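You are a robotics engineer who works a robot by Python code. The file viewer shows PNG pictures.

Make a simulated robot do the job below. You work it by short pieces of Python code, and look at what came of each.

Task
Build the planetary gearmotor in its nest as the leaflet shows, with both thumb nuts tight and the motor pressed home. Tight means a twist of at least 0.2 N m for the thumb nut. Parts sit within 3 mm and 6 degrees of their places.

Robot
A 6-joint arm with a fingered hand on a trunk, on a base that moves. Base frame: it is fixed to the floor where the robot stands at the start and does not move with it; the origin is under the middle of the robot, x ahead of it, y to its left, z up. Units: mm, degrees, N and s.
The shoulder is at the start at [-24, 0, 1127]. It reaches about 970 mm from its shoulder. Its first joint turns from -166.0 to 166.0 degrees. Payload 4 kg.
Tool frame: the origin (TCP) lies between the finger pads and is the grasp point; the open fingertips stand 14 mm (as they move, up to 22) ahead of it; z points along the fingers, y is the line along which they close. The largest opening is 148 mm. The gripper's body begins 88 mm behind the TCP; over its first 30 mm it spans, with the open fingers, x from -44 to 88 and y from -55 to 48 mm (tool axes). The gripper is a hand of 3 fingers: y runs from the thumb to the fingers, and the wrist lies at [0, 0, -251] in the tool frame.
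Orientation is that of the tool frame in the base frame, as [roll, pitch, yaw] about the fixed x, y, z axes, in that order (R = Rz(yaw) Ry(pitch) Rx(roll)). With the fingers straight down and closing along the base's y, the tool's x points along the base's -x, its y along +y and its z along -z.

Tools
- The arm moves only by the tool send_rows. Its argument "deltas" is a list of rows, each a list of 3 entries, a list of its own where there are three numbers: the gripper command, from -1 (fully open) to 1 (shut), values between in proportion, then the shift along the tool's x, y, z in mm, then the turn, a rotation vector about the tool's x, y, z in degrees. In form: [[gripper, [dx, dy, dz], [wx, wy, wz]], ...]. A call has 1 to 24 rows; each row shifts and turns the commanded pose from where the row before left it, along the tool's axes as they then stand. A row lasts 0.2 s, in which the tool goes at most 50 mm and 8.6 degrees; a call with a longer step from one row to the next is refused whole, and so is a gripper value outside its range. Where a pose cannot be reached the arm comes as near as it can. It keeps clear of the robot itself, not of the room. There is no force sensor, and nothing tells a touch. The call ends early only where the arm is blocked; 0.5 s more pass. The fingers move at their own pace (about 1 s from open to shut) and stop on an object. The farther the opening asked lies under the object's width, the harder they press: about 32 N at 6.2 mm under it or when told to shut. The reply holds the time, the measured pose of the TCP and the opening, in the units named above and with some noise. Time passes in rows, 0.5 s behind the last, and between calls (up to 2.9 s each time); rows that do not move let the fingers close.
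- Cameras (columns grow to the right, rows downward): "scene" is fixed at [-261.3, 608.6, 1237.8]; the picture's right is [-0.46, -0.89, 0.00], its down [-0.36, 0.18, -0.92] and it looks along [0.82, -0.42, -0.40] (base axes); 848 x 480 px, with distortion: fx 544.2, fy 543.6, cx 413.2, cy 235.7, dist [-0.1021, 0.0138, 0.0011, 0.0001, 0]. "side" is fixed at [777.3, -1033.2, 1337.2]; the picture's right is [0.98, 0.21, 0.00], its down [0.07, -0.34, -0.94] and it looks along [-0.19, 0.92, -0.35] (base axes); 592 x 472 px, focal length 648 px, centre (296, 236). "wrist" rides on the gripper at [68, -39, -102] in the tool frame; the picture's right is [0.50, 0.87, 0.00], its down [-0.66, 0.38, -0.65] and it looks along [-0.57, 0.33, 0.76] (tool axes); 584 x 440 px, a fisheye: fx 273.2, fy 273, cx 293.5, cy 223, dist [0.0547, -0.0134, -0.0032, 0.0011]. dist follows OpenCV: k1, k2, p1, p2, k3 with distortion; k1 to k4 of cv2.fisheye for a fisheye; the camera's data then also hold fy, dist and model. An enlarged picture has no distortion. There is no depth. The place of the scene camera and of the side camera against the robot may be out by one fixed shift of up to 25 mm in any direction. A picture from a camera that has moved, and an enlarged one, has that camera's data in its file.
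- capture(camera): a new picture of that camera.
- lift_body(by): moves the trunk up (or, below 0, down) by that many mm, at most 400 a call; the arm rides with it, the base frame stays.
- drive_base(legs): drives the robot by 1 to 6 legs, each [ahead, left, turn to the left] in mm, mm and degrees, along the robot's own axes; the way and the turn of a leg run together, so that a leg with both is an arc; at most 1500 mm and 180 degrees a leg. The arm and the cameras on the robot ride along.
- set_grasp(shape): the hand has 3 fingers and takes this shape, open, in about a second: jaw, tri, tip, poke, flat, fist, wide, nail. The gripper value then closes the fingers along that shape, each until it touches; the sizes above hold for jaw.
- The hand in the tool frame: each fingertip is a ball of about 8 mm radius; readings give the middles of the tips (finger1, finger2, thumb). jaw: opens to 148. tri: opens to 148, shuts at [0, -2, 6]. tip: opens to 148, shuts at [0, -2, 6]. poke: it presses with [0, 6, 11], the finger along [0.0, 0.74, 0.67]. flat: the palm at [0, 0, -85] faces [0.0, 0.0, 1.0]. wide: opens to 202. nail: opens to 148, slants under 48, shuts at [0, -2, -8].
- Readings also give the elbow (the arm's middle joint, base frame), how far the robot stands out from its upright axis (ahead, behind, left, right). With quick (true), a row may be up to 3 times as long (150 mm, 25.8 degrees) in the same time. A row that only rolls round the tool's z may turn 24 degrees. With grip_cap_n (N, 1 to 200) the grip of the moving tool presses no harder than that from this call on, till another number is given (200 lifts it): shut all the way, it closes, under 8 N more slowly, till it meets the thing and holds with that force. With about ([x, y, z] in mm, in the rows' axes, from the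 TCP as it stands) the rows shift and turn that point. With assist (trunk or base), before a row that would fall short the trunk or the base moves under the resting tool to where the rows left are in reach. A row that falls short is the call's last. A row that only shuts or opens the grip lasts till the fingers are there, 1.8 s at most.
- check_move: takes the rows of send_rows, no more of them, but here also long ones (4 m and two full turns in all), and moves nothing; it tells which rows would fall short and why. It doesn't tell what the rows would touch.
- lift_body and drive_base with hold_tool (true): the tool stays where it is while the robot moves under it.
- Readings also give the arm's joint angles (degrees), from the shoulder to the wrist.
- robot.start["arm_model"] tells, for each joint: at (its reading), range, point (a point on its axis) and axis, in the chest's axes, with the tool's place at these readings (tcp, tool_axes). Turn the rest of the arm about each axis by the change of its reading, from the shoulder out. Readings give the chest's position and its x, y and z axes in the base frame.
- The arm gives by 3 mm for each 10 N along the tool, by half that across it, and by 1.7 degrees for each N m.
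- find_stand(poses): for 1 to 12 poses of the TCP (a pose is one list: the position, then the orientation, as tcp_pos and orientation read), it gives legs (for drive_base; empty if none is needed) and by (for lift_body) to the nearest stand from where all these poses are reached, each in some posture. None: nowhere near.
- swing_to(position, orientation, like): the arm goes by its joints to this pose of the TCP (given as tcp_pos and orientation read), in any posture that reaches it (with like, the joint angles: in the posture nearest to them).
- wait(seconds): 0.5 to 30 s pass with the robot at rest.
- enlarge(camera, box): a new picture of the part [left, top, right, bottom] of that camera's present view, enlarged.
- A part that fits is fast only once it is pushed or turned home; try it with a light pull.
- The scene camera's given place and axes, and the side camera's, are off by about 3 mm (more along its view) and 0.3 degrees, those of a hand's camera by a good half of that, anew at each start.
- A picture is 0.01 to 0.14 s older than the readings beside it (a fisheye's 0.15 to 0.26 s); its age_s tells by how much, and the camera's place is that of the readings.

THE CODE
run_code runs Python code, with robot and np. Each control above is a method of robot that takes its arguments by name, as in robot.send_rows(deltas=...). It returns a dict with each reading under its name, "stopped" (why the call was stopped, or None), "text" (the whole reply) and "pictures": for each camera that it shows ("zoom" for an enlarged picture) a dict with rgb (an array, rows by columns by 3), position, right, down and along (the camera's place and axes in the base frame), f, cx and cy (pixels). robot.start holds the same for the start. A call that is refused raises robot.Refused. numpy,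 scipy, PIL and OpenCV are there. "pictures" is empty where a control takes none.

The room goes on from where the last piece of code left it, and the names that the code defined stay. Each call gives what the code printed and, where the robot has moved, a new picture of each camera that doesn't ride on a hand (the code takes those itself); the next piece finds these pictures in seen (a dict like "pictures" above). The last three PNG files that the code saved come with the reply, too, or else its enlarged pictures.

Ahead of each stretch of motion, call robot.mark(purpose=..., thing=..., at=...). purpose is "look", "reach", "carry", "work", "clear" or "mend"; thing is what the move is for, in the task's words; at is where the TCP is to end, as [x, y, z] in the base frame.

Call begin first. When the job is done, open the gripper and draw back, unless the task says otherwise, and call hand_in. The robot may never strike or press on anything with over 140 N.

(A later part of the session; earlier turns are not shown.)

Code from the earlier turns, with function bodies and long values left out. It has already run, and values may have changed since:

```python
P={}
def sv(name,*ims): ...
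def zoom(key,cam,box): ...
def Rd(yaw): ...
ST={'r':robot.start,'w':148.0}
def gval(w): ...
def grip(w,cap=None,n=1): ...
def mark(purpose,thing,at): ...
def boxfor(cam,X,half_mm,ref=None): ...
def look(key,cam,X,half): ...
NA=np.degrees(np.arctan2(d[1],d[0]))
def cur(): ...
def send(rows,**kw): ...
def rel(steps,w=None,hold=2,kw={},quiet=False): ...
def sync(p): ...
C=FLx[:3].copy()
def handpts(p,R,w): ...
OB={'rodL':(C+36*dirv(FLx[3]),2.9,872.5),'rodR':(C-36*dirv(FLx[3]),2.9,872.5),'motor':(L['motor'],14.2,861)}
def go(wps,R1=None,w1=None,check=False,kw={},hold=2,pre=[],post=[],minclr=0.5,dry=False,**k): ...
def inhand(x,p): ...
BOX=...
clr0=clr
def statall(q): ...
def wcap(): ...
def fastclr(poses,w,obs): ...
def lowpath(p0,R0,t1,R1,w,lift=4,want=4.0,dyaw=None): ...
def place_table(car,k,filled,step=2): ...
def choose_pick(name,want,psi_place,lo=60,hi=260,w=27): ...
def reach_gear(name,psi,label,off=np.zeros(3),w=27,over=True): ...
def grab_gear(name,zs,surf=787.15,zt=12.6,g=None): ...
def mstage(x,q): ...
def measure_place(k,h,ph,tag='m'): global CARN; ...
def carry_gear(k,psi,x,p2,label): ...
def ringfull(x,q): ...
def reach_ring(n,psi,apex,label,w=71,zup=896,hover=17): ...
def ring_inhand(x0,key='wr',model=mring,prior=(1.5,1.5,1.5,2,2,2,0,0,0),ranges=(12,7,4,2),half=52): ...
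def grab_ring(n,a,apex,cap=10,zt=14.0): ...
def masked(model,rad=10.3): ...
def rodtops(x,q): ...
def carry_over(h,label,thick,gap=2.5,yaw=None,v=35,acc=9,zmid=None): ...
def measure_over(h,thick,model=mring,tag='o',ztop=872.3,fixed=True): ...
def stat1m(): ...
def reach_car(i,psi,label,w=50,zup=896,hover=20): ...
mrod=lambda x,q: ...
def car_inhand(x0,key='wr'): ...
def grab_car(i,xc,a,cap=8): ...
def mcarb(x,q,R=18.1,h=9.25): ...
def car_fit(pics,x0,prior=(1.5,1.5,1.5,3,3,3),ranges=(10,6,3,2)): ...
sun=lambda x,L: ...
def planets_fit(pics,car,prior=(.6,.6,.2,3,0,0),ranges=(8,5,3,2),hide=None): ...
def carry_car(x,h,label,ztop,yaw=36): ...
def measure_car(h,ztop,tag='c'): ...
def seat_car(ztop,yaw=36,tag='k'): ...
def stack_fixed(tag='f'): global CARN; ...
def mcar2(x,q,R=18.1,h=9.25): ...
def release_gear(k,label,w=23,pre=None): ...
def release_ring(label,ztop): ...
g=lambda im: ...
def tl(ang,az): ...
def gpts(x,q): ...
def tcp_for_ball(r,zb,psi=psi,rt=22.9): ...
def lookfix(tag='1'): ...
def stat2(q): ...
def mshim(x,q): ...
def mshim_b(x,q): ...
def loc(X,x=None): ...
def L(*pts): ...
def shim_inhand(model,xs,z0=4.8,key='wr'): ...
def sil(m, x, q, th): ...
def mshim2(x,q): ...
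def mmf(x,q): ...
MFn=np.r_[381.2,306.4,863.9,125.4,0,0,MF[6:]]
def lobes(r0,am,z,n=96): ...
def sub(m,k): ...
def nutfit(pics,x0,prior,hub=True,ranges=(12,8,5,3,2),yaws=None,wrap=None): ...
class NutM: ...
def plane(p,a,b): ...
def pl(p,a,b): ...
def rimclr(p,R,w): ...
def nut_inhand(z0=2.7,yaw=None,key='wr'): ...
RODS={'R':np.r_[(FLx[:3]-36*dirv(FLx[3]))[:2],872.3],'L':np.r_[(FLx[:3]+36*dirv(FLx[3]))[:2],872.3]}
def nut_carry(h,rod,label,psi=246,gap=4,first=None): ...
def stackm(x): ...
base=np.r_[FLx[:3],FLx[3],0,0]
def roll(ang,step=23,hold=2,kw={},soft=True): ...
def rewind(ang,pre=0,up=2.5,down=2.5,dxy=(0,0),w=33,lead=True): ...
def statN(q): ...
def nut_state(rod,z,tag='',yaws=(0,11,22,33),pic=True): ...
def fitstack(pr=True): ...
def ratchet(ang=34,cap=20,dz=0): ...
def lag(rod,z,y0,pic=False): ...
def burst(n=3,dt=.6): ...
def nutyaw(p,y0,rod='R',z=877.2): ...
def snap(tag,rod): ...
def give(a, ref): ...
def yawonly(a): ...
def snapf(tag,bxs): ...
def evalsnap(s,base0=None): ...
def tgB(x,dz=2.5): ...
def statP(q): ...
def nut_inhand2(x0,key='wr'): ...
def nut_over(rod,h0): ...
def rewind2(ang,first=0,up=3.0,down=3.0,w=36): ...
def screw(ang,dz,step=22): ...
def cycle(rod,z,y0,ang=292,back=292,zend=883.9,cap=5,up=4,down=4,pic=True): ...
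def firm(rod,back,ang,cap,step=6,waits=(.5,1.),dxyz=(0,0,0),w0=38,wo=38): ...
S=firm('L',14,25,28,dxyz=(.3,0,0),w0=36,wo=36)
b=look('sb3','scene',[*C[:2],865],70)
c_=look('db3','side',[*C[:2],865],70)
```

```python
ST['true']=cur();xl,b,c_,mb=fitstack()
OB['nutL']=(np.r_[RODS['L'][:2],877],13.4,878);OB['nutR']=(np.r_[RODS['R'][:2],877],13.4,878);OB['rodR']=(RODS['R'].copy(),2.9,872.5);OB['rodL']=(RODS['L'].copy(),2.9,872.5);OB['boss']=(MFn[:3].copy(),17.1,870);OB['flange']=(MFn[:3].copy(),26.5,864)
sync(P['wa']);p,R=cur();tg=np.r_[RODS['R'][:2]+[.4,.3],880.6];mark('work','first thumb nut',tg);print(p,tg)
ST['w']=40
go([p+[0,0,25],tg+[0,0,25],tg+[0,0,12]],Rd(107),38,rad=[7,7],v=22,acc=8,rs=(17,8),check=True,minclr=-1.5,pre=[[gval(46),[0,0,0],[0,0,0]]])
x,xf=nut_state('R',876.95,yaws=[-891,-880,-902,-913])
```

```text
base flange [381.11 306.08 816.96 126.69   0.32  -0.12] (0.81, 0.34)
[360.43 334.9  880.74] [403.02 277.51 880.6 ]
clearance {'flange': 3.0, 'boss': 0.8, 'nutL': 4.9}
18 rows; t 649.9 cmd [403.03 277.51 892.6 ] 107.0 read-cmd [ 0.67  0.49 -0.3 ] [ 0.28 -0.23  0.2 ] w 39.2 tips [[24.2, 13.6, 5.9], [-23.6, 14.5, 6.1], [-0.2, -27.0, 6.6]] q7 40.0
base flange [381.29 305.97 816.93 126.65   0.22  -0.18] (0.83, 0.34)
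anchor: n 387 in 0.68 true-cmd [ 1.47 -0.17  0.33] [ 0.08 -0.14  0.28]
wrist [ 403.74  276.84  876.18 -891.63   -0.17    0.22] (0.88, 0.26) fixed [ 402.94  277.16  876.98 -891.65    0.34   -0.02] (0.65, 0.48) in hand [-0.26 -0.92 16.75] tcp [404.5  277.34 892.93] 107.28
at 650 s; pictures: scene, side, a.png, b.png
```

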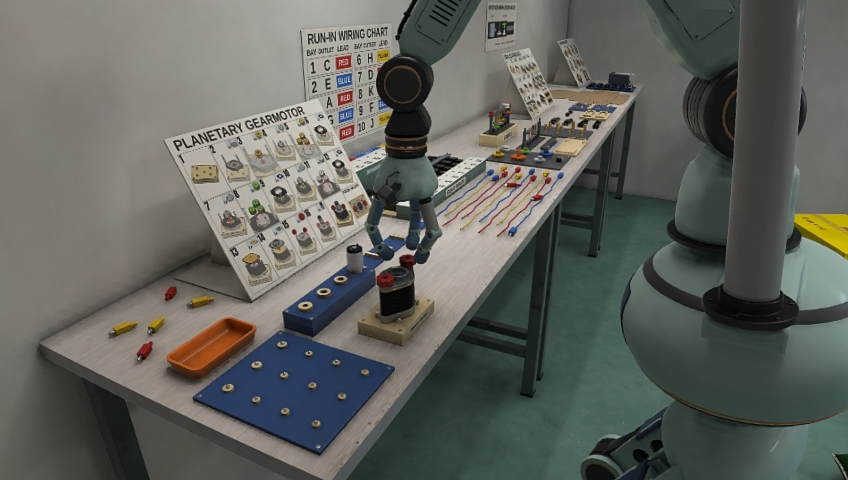

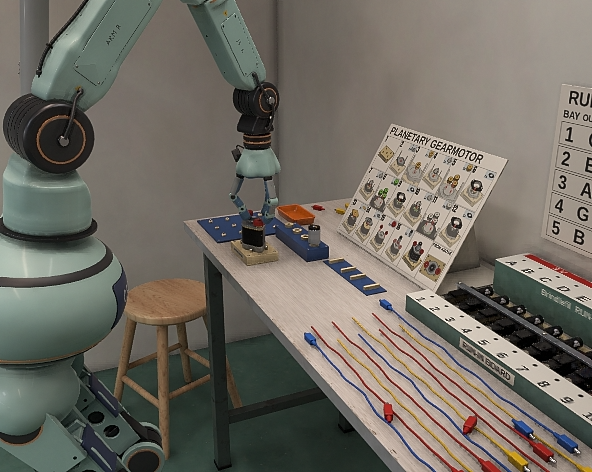

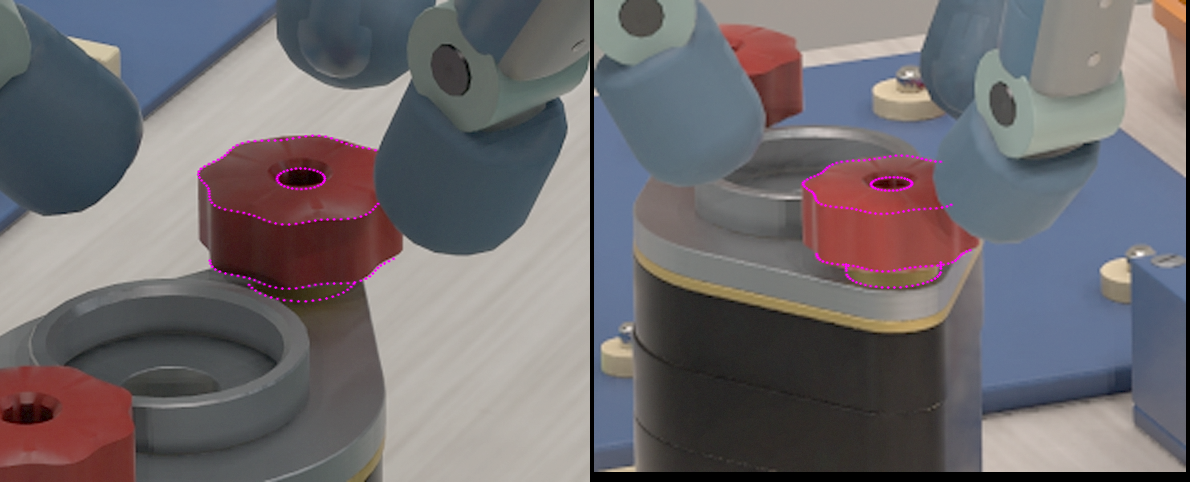

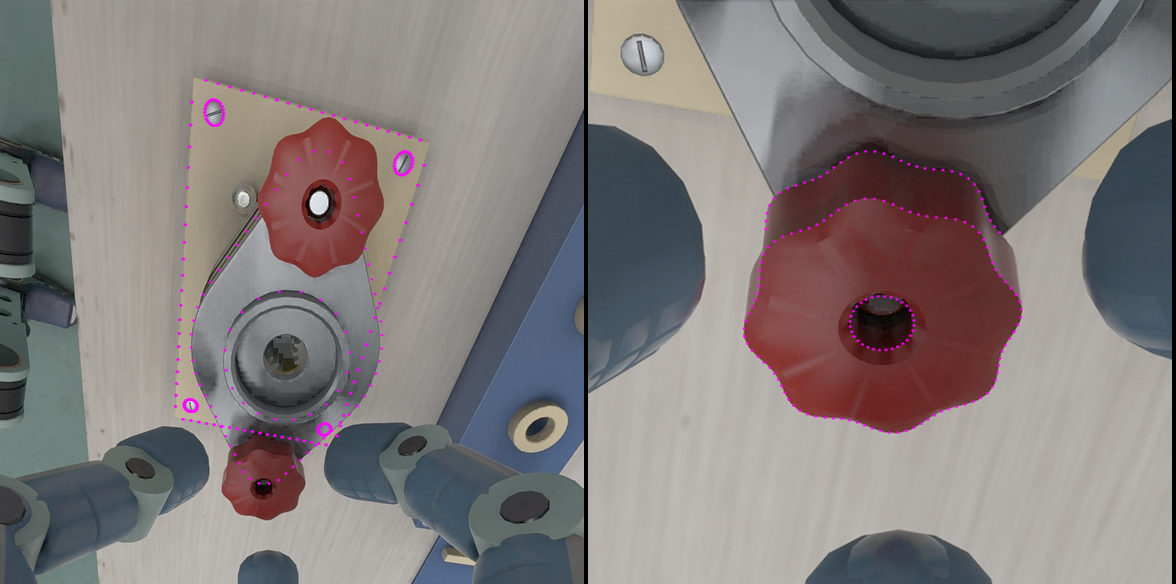

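```python
def firm(rod,back,ang,cap,step=6,waits=(.5,),dxyz=(0,0,0),w0=37,wg=14.5):
    d=np.array(dxyz,float)
    if back or d.any(): rel([(*(d/2),back*.25,w0),(*(d/2),back*.5,w0),(0,0,0,back*.25,w0)],hold=0,quiet=True)
    grip(wg,cap=cap);ST['held']=25
    roll(-ang,step=step,hold=1)
    S=[snapf('a',BX)]
    for i,w in enumerate(waits): robot.wait(seconds=w);S.append(snapf('b%d'%i,BX))
    rel([(0,0,0,0,w0+2)]*2,hold=0);ST['held']=0
    S.append(snapf('r',BX))
    for s_ in S: evalsnap(s_)
    return S
p,R=cur();d=R@np.array([-.35,-1.0,13.0])
rel([tuple(d*k) for k in(.3,.38,.22,.1)],hold=2)
x,xf=nut_state('R',876.95,yaws=[-891],pic=False);hn=inhand(x,P['wr'])[0]
assert np.linalg.norm(hn[:2]-[.2,.3])<1.3 and 2.0<hn[2]<4.3
BX=[[150,0,450,300],[234,144,345,255]];print(boxfor('wrist',[*C[:2],835],80))
S=firm('R',0,22,25)
x,xf=nut_state('R',876.9,yaws=[-902,-891,-913])
```

```text
t 651.2 cmd [402.17 276.88 879.6 ] 107.0 read-cmd [0.13 3.32 0.6 ] [ 0.28 -0.23  0.3 ] w 39.2 tips [[24.2, 13.6, 5.9], [-23.6, 14.5, 6.1], [-0.2, -27.0, 6.6]] q7 40.6
base flange [381.29 305.95 816.94 126.62   0.25  -0.24] (0.83, 0.35)
anchor: n 367 in 0.71 true-cmd [0.72 1.46 0.65] [-0.13 -0.4   0.34]
wrist [ 403.58  277.01  877.11 -891.59   -0.34   -0.04] (0.87, 0.26) fixed [ 403.04  277.13  876.95 -891.68    0.35    0.06] (0.66, 0.55) in hand [-1.46  0.24  3.15] tcp [402.9  278.34 880.25] 107.34
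Traceback (most recent call last):
  File "code295", line 15, in <module>
    assert np.linalg.norm(hn[:2]-[.2,.3])<1.3 and 2.0<hn[2]<4.3
           ^^^^^^^^^^^^^^^^^^^^^^^^^^^^^^^^^^^^^^^^^^^^^^^^^^^^
AssertionError
at 651 s; pictures: scene, side, 2106_zoom.png, 2107_zoom.png, 2108_zoom.png
```

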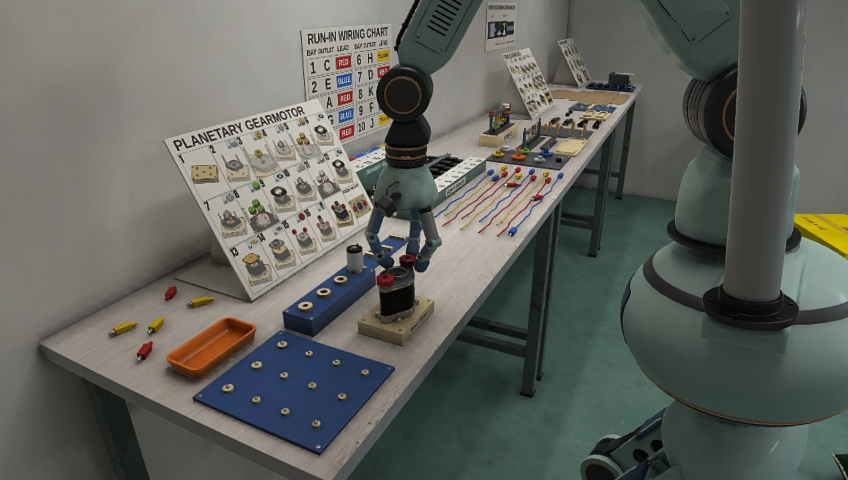

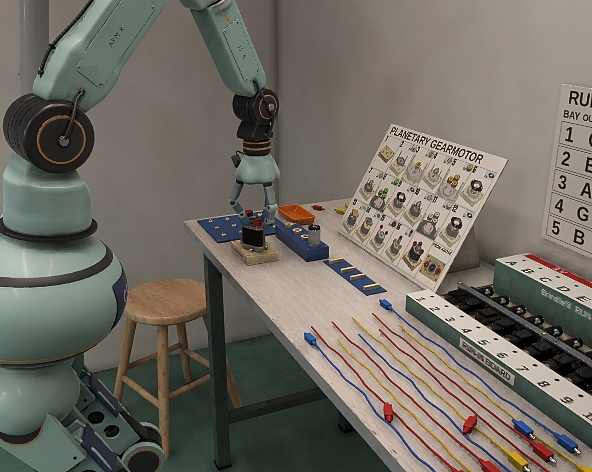

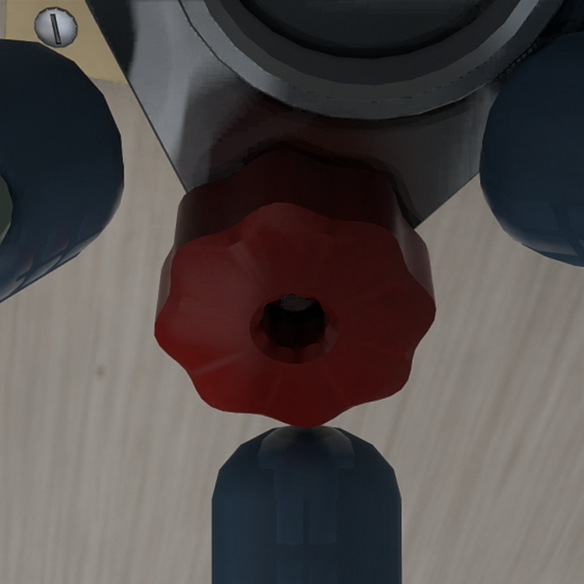

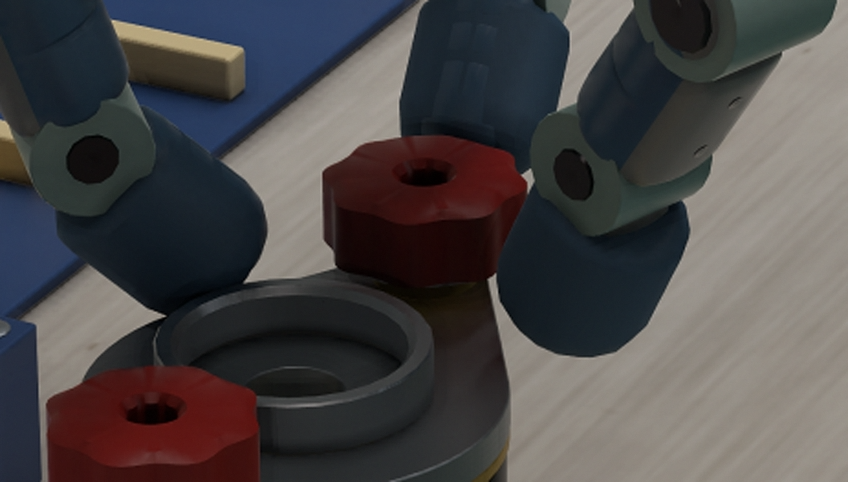

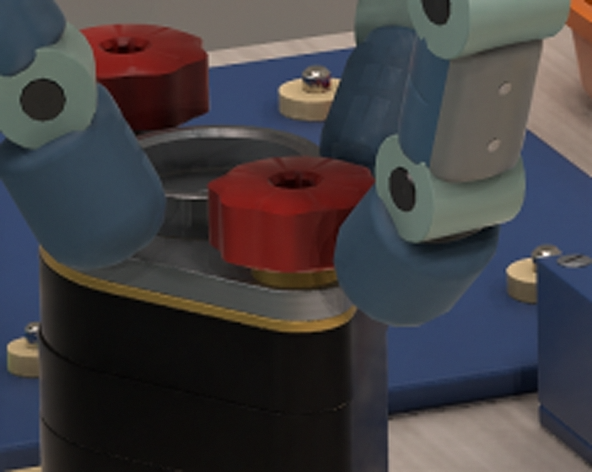

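```python
def firm(rod,back,ang,cap,step=6,waits=(.5,),dxyz=(0,0,0),w0=37,wg=14.5):
    d=np.array(dxyz,float)
    if back: rel([(*(d/2),back*.25,w0),(*(d/2),back*.5,w0),(0,0,0,back*.25,w0)],hold=0,quiet=True)
    elif d.any(): rel([(*d,0,w0)],hold=0,quiet=True)
    grip(wg,cap=cap);ST['held']=25
    roll(-ang,step=step,hold=1)
    wcap();BX=[boxfor('wrist',[*C[:2],835],80),boxfor('wrist',np.r_[RODS[rod][:2],874],27)]
    S=[snapf('a',BX)]
    for i,w in enumerate(waits): robot.wait(seconds=w);S.append(snapf('b%d'%i,BX))
    rel([(0,0,0,0,w0+2)]*2,hold=0);ST['held']=0
    S.append(snapf('r',BX))
    for s_ in S: evalsnap(s_)
    return S
S=firm('R',0,22,25,dxyz=cur()[1]@np.array([-1.2,0,0]),w0=36)
x,xf=nut_state('R',876.9,yaws=[-902,-891,-913])
```

```text
t 653.7 cmd [402.52 275.73 879.6 ] 107.0 read-cmd [-0.42  1.57  0.2 ] [ 0.21 -0.35  0.2 ] w 25.7 tips [[15.5, 8.2, 3.5], [-14.8, 9.1, 5.2], [0.4, -18.1, 4.2]] q7 40.5
t 655.4 cmd [402.52 275.73 879.6 ] 85.0 read-cmd [-0.02  0.87  0.2 ] [ 0.27 -0.42  0.4 ] w 26.4 tips [[16.9, 5.8, 3.4], [-13.0, 12.0, 4.4], [0.4, -18.1, 4.2]] q7 62.0
t 658.1 cmd [402.52 275.73 879.6 ] 85.0 read-cmd [ 0.78  0.87 -0.8 ] [ 0.37 -0.33  0.  ] w 40.0 tips [[23.8, 12.4, 6.2], [-24.2, 14.0, 5.3], [-0.2, -26.7, 5.6]] q7 62.4
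give 0.62 nut yaw 5.71 nut-hand 10.09 in hand [0.92 0.58 1.74] tcp [403.29 276.39 879.91] (0.59, 0.29)
give 0.52 nut yaw 5.68 nut-hand 10.16 in hand [0.9  0.51 1.67] tcp [403.51 276.29 879.78] (0.57, 0.34)
give 0.17 nut yaw 6.17 nut-hand 11.01 in hand [-0.04 -0.33  4.07] tcp [403.93 275.61 880.25] (0.9, 0.25)
base flange [382.27 306.15 816.92 124.44   0.28  -0.19] (0.86, 0.42)
anchor: n 360 in 0.72 true-cmd [ 1.27 -0.    1.3 ] [ 0.29 -0.45  0.13]
wrist [ 403.47  275.71  876.77 -893.9    -0.03    0.16] (0.86, 0.25) fixed [ 402.93  276.54  876.93 -893.68    0.68   -0.2 ] (0.7, 0.43) in hand [-0.06 -0.35  4.13] tcp [403.79 275.73 880.9 ] 85.13
at 658 s; pictures: scene, side, a.png, b.png
```

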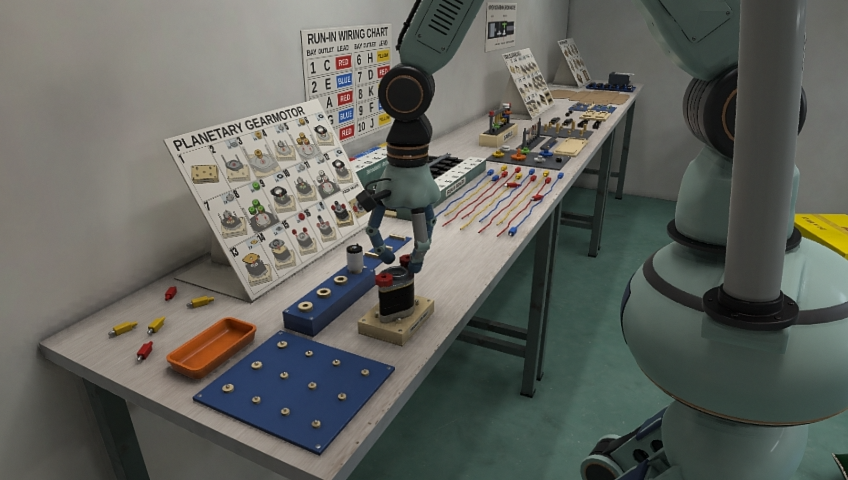

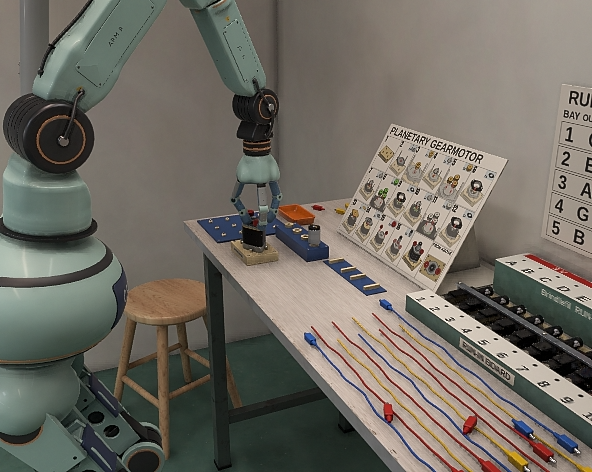

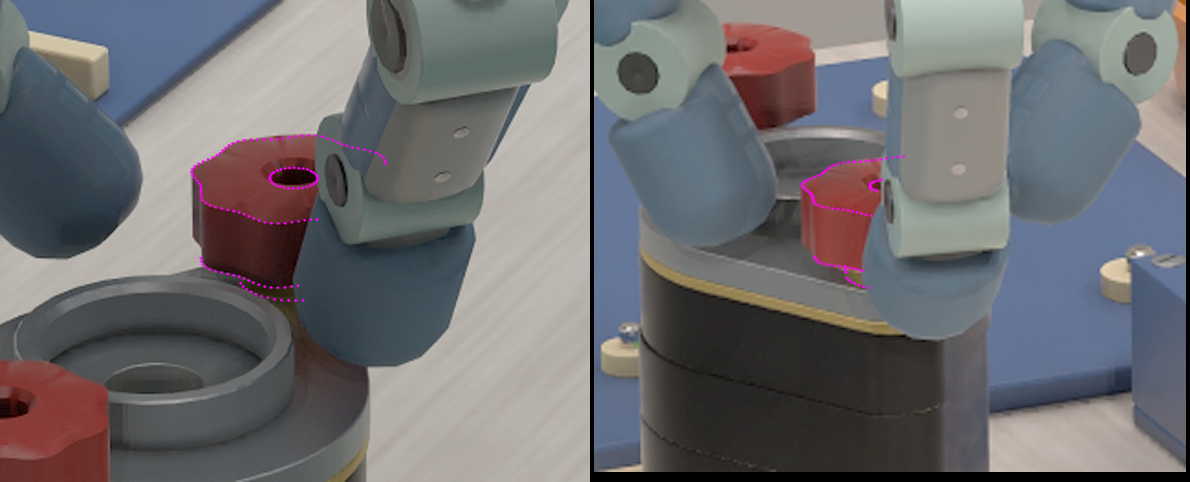

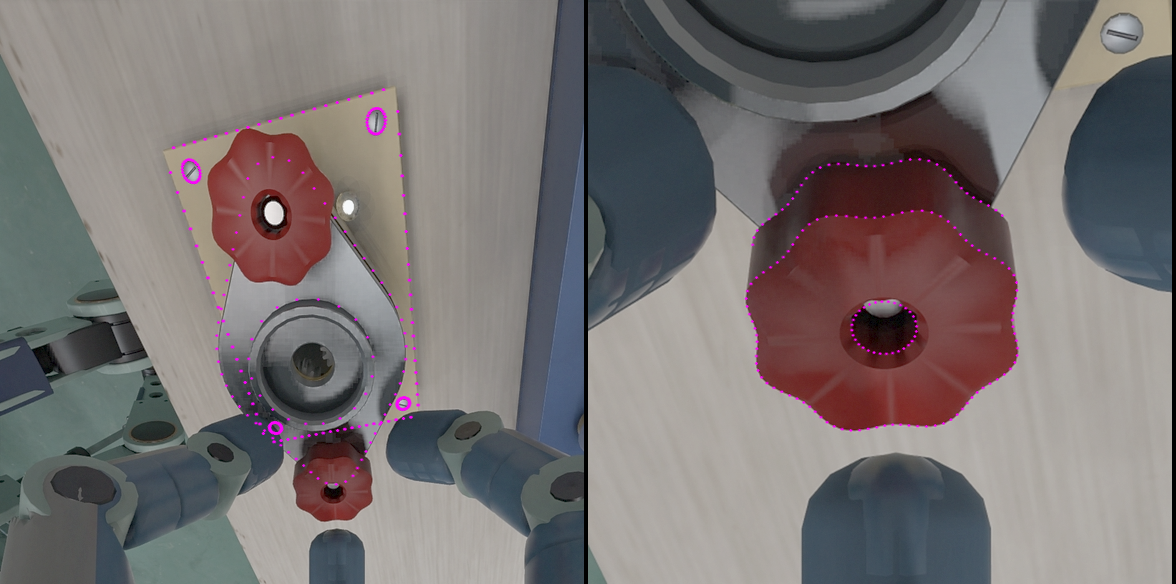

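```python
S=firm('R',24,26,29,dxyz=(-.2,.1,-.3),w0=36,wg=8)
x,xf=nut_state('R',876.9,yaws=[-902,-891,-913])
```

```text
t 660.7 cmd [402.32 275.83 879.3 ] 109.0 read-cmd [ 1.18  1.47 -0.3 ] [ 0.03 -0.09  0.3 ] w 23.9 tips [[15.2, 8.8, 5.5], [-14.8, 9.3, 4.9], [-0.2, -17.1, 4.0]] q7 38.1
t 662.5 cmd [402.32 275.83 879.3 ] 83.0 read-cmd [-0.42  2.47 -0.6 ] [ 0.09 -0.11  0.5 ] w 23.5 tips [[16.6, 3.9, 5.2], [-12.3, 11.7, 4.5], [-0.1, -16.7, 5.4]] q7 63.9
t 664.8 cmd [402.32 275.83 879.3 ] 83.0 read-cmd [ 0.08  2.07 -0.9 ] [ 0.27 -0.23  0.3 ] w 37.8 tips [[23.3, 14.0, 6.0], [-22.7, 13.5, 5.9], [-0.6, -26.8, 6.4]] q7 64.2
give 0.5 nut yaw 5.53 nut-hand 12.04 in hand [0.8  0.49 1.3 ] tcp [402.6  275.67 878.64] (0.61, 0.29)
give 0.64 nut yaw 5.48 nut-hand 11.84 in hand [0.55 0.28 1.32] tcp [402.93 275.99 879.74] (0.58, 0.32)
give 0.22 nut yaw 5.71 nut-hand 12.49 in hand [0.17 0.52 3.53] tcp [402.54 275.39 880.19] (0.86, 0.25)
base flange [382.39 305.9  816.89 124.12   0.    -0.14] (0.87, 0.3)
anchor: n 368 in 0.72 true-cmd [ 0.23 -0.42  1.08] [ 0.21 -0.45  0.24]
wrist [ 403.12  275.59  876.98 -894.17    0.     -0.  ] (0.87, 0.25) fixed [ 402.77  276.4   876.92 -894.28    0.44   -0.38] (0.63, 0.39) in hand [0.23 0.51 3.4 ] tcp [402.56 275.42 880.38] 83.24
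at 665 s; pictures: scene, side, a.png, b.png
```

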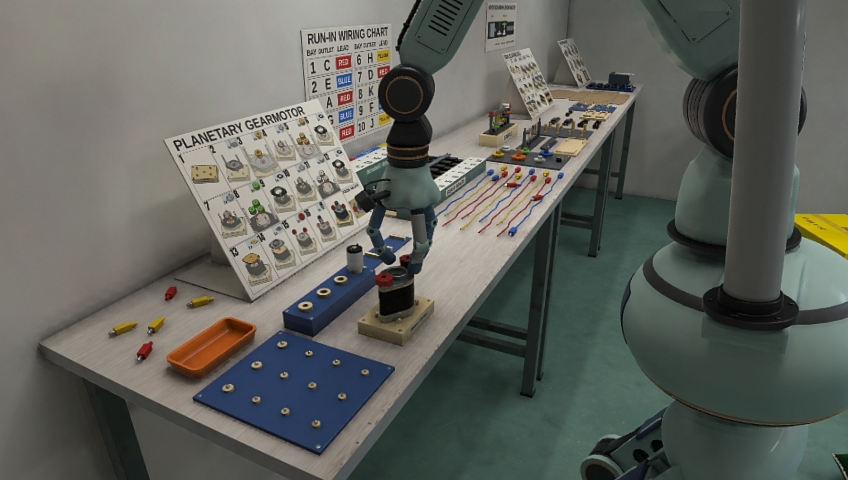

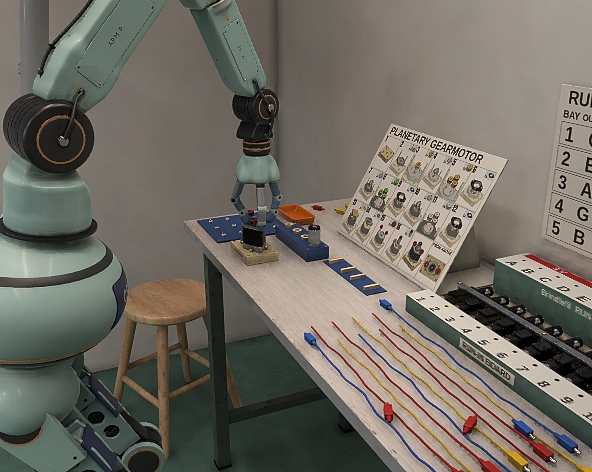

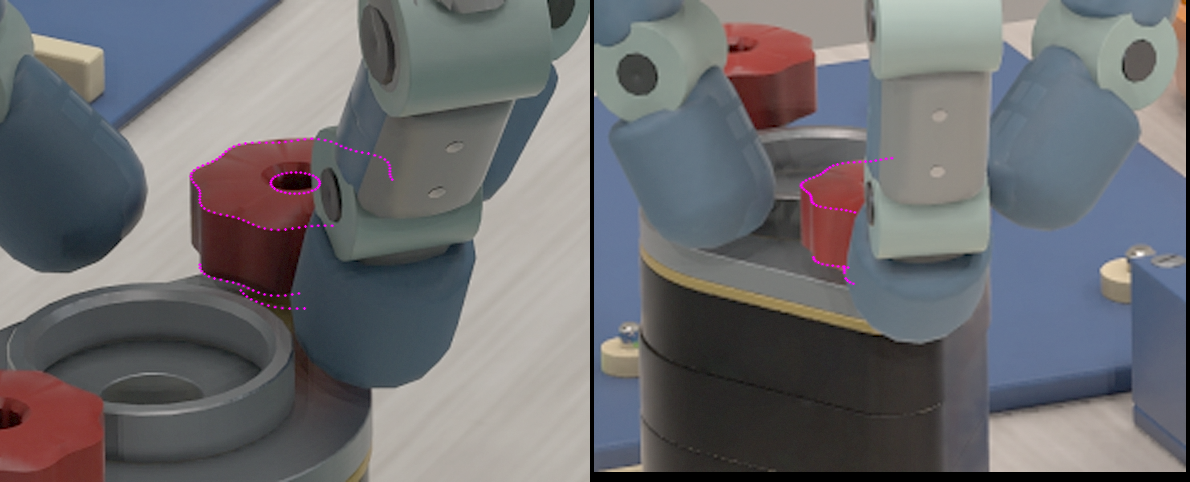

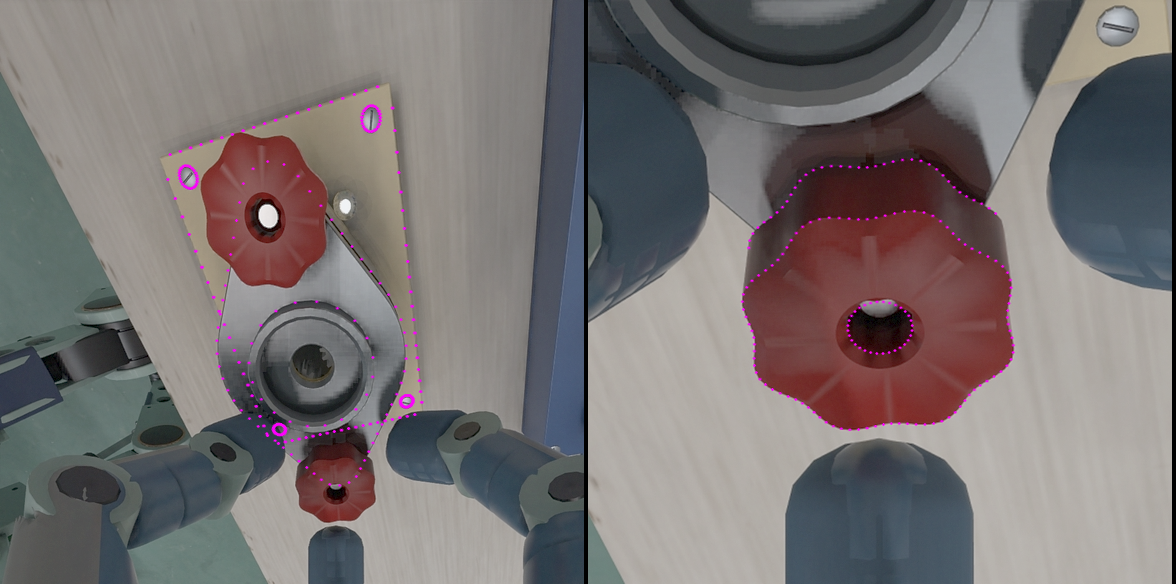

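```python
S=firm('R',30,14,29,step=5,waits=(.5,.5),w0=34,wg=8)
x,xf=nut_state('R',876.9,yaws=[-902,-891,-913])
```

```text
t 667.5 cmd [402.32 275.83 879.3 ] 113.0 read-cmd [-0.92  1.97 -0.7 ] [ 0.21 -0.24  0.4 ] w 21.9 tips [[15.2, 8.5, 4.6], [-15.2, 9.2, 5.0], [0.3, -17.0, 5.0]] q7 33.9
t 668.7 cmd [402.32 275.83 879.3 ] 99.0 read-cmd [-0.92  1.07 -0.4 ] [ 0.11 -0.08  0.4 ] w 22.2 tips [[18.1, 5.7, 6.4], [-12.3, 11.4, 4.9], [0.3, -17.0, 5.0]] q7 47.9
t 671.9 cmd [402.32 275.83 879.3 ] 99.0 read-cmd [ 0.18  0.87 -1.3 ] [0.1  0.02 0.2 ] w 36.9 tips [[22.9, 13.3, 6.5], [-22.9, 12.6, 5.3], [-0.1, -26.1, 4.9]] q7 48.2
give 0.93 nut yaw 5.33 nut-hand -4.6 in hand [1.98 0.33 0.87] tcp [403.04 275.27 879.33] (0.6, 0.37)
give 0.55 nut yaw 5.82 nut-hand -3.73 in hand [1.85 0.4  0.98] tcp [403.06 275.38 879.42] (0.6, 0.29)
give 0.66 nut yaw 5.8 nut-hand -3.86 in hand [1.63 0.38 1.07] tcp [403.07 275.61 879.91] (0.63, 0.3)
give 0.26 nut yaw 6.02 nut-hand -3.24 in hand [0.17 0.69 2.67] tcp [403.1  275.82 879.61] (0.9, 0.25)
base flange [382.24 306.05 816.9  124.4    0.12  -0.11] (0.86, 0.3)
anchor: n 381 in 0.75 true-cmd [0.84 0.09 0.4 ] [-0.05 -0.08  0.26]
wrist [ 403.82  276.19  877.   -894.02   -0.23    0.21] (0.88, 0.25) fixed [ 402.94  276.51  876.96 -893.49    0.33   -0.15] (0.59, 0.53) in hand [0.16 0.69 2.7 ] tcp [403.16 275.92 879.7 ] 99.25
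at 672 s; pictures: scene, side, a.png, b.png
```

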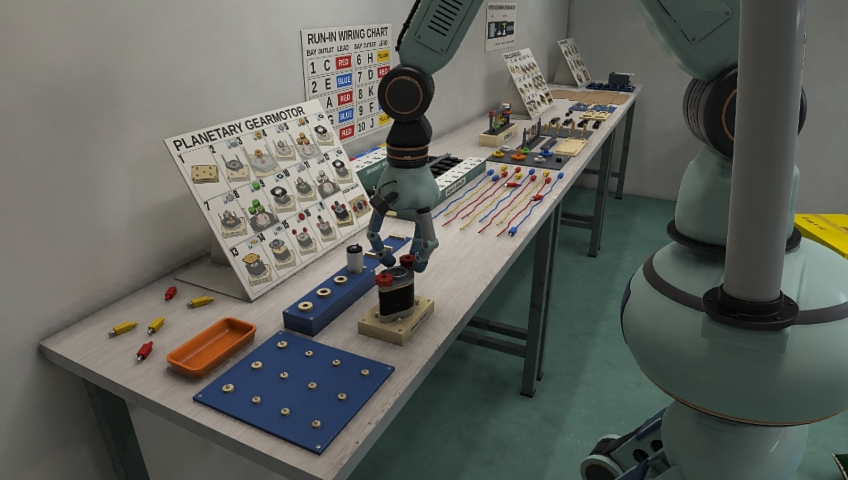

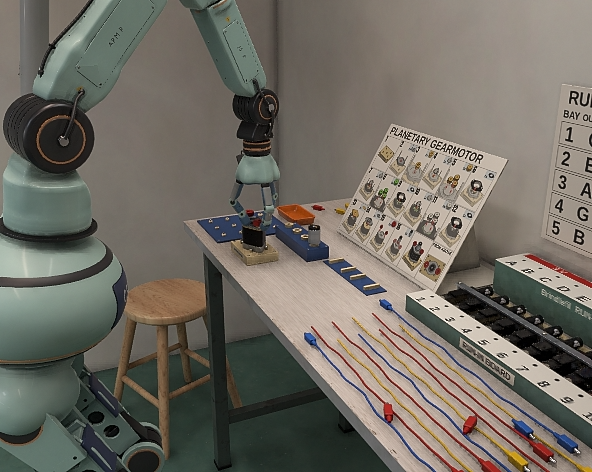

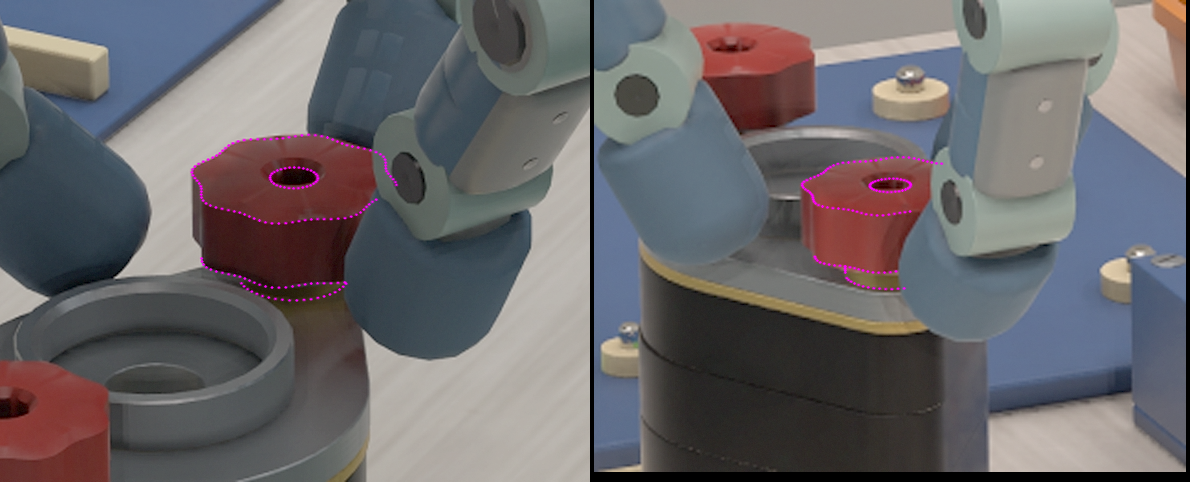

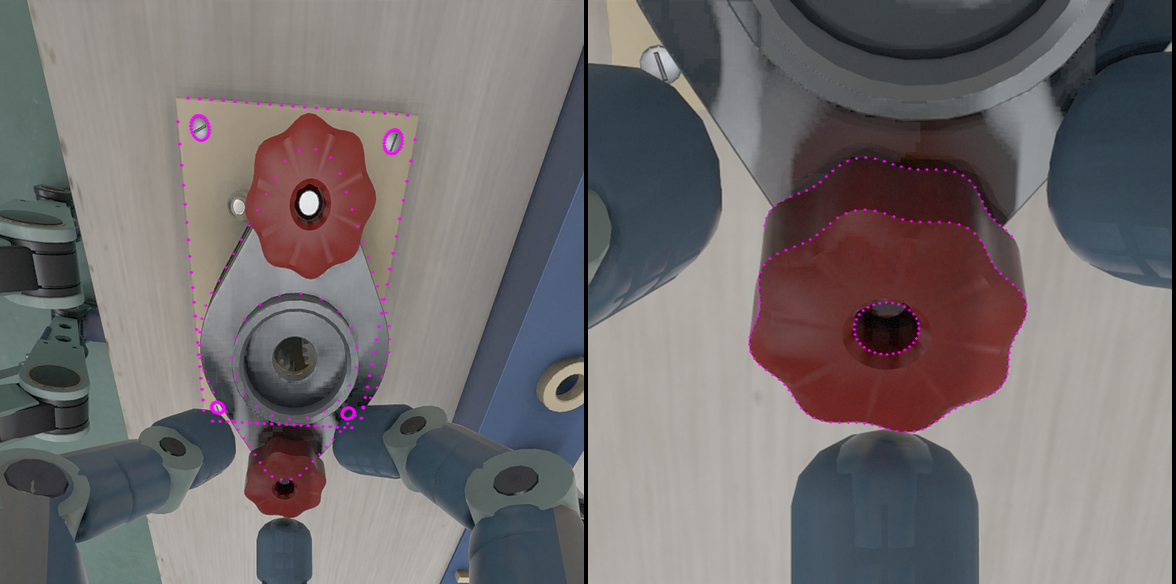

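```python
l1=zoom('l1','scene',[305,185,385,245]);m1=look('m1','scene',[519,320.5,838],42);m2=look('m2','side',[519,320.5,838],48)
l2=zoom('l2','side',[395,235,475,300])
hw=look('hw','wrist',[*MFn[:2],860],20)
sv('a.png',g(l1['rgb'])[:,:740],g(l2['rgb']));sv('b.png',g(m1['rgb'])[:,130:720],g(m2['rgb']));sv('c.png',g(hw['rgb']))
```

```text
at 672 s; pictures: a.png, b.png, c.png
```

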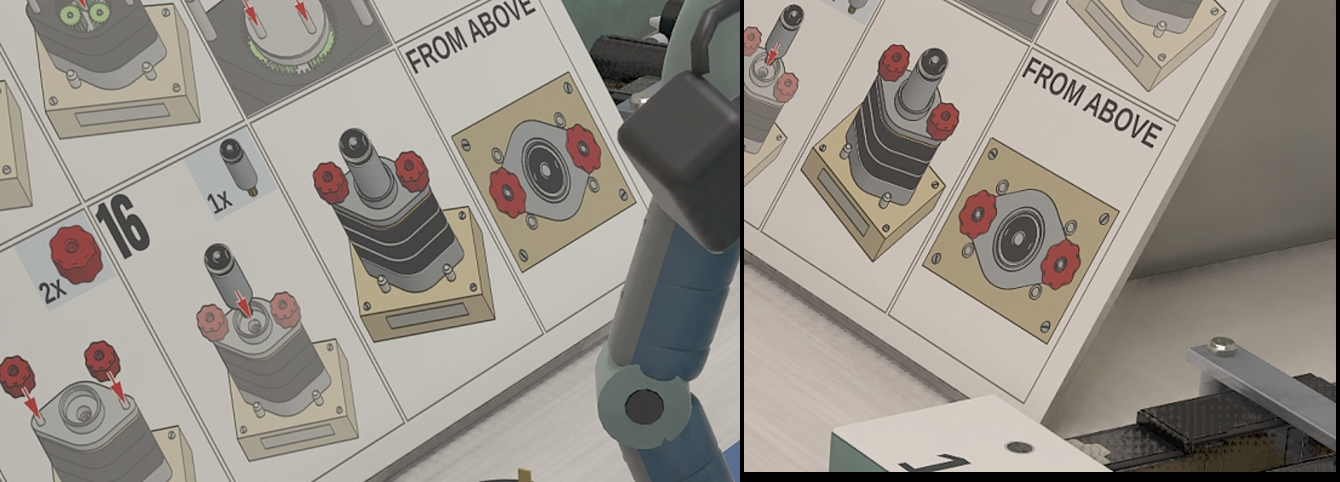

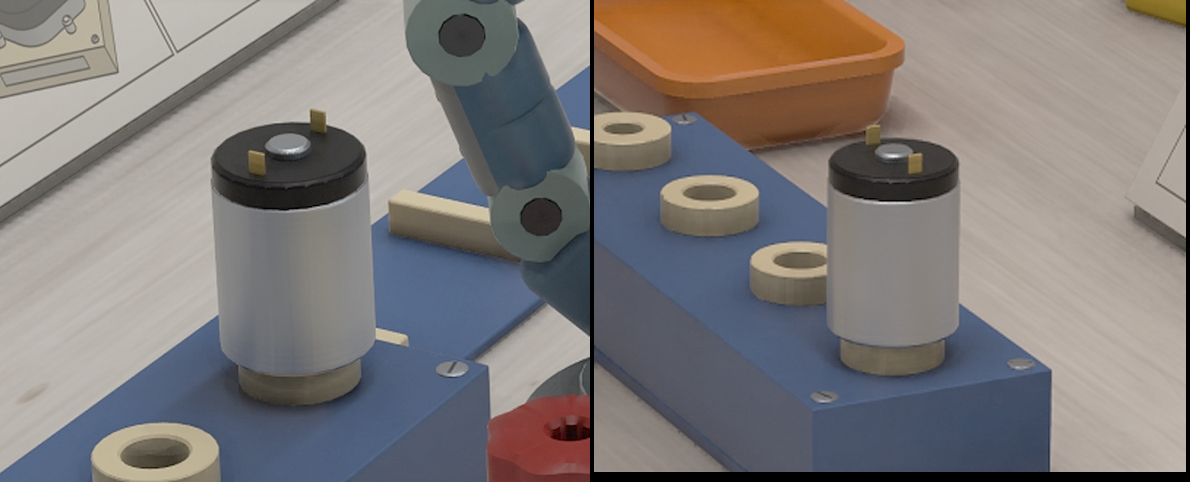

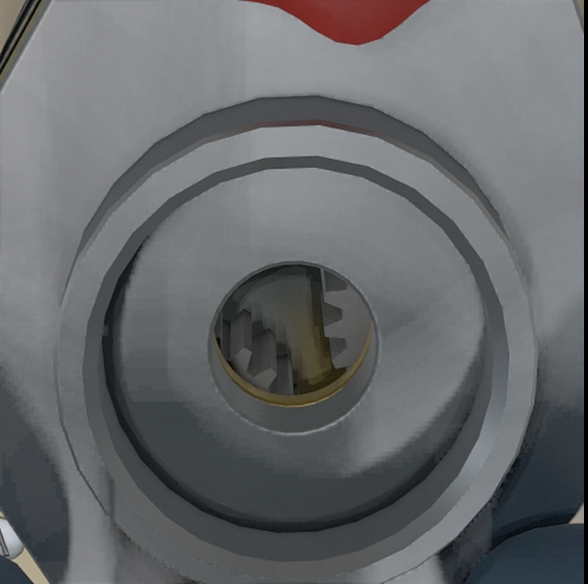

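```python
import inspect
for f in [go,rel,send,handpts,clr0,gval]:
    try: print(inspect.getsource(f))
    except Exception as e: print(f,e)
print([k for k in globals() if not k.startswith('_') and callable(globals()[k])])
print(BOX,NA)
a=look('m1','scene',[519,320,835],45);b=look('m2','side',[519,320,835],45)
sv('a.png',a['rgb'],b['rgb'])
sv('b.png',P['l1']['rgb'],P['l2']['rgb'])
s=robot.capture(camera='scene')['pictures']['scene'];d=robot.capture(camera='side')['pictures']['side']
sv('c.png',s['rgb'],d['rgb'])
```

```text
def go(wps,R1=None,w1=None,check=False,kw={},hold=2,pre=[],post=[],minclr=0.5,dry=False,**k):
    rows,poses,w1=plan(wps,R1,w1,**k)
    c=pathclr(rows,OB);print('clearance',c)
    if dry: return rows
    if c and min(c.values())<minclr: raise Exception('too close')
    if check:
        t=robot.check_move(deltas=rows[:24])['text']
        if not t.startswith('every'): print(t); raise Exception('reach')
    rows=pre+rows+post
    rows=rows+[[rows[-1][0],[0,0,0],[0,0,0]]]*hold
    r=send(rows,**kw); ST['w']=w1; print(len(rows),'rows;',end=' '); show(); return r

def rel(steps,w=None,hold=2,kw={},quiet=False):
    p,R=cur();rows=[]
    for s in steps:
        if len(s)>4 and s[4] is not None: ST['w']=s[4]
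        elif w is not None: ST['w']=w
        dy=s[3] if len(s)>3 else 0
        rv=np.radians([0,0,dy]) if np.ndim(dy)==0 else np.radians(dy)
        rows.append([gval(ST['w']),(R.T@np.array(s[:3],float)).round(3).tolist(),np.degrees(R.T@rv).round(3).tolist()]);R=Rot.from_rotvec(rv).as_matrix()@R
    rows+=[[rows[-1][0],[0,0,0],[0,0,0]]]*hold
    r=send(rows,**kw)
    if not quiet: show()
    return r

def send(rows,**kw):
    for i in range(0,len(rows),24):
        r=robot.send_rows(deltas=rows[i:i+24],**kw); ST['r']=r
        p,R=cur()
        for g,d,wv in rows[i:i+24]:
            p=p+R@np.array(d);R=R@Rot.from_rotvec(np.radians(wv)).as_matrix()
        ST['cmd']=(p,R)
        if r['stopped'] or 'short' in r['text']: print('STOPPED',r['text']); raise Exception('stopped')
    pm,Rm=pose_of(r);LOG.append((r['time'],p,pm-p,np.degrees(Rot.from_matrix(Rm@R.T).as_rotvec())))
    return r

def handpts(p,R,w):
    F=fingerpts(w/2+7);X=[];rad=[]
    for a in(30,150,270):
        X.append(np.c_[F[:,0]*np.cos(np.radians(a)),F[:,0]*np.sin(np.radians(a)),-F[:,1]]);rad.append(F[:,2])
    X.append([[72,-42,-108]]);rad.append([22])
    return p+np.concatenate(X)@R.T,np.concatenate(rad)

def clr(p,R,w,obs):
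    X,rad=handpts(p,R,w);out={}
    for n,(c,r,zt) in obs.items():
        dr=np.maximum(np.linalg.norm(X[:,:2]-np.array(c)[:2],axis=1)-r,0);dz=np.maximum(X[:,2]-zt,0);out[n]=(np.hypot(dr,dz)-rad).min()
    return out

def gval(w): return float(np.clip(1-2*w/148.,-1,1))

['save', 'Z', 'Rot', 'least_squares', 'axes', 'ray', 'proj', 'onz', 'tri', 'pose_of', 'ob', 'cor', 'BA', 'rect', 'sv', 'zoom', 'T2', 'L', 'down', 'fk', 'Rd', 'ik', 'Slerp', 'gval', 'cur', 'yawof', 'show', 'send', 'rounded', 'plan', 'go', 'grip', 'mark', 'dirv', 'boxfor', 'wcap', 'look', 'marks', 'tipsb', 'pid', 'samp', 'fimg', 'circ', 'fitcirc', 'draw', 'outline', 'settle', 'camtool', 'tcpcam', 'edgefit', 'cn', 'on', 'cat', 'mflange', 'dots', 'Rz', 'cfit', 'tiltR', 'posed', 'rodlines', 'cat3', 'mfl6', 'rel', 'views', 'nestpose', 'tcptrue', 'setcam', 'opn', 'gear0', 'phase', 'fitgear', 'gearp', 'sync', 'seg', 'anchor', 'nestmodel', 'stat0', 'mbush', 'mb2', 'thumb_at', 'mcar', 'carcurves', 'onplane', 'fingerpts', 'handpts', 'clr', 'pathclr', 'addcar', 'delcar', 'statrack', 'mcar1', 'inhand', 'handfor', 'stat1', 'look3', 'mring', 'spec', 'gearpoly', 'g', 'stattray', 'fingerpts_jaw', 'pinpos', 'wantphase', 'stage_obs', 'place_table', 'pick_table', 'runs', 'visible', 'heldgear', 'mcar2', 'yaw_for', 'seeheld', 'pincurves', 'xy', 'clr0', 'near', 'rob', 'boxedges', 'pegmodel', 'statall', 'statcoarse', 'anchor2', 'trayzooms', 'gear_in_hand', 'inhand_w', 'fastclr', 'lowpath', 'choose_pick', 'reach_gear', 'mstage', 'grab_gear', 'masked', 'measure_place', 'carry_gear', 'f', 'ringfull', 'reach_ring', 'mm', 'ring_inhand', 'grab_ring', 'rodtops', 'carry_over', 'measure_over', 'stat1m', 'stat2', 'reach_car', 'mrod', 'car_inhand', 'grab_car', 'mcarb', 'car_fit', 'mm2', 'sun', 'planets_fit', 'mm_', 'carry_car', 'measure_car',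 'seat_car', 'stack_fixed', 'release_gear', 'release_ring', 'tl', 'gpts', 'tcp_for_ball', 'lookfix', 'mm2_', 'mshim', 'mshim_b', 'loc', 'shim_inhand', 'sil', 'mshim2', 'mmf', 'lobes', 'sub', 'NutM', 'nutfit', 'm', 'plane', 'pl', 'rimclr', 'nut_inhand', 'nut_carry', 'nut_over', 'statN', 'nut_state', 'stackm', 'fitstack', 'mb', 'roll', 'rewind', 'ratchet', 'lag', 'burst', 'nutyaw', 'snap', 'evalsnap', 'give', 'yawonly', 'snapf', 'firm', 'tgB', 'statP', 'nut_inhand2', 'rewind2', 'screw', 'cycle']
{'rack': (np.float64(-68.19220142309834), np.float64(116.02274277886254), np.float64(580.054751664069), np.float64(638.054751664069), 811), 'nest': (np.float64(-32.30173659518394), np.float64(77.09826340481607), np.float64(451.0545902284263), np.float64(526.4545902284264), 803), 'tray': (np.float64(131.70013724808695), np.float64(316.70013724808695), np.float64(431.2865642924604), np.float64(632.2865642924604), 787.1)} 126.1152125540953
at 672 s; pictures: a.png, b.png, c.png
```

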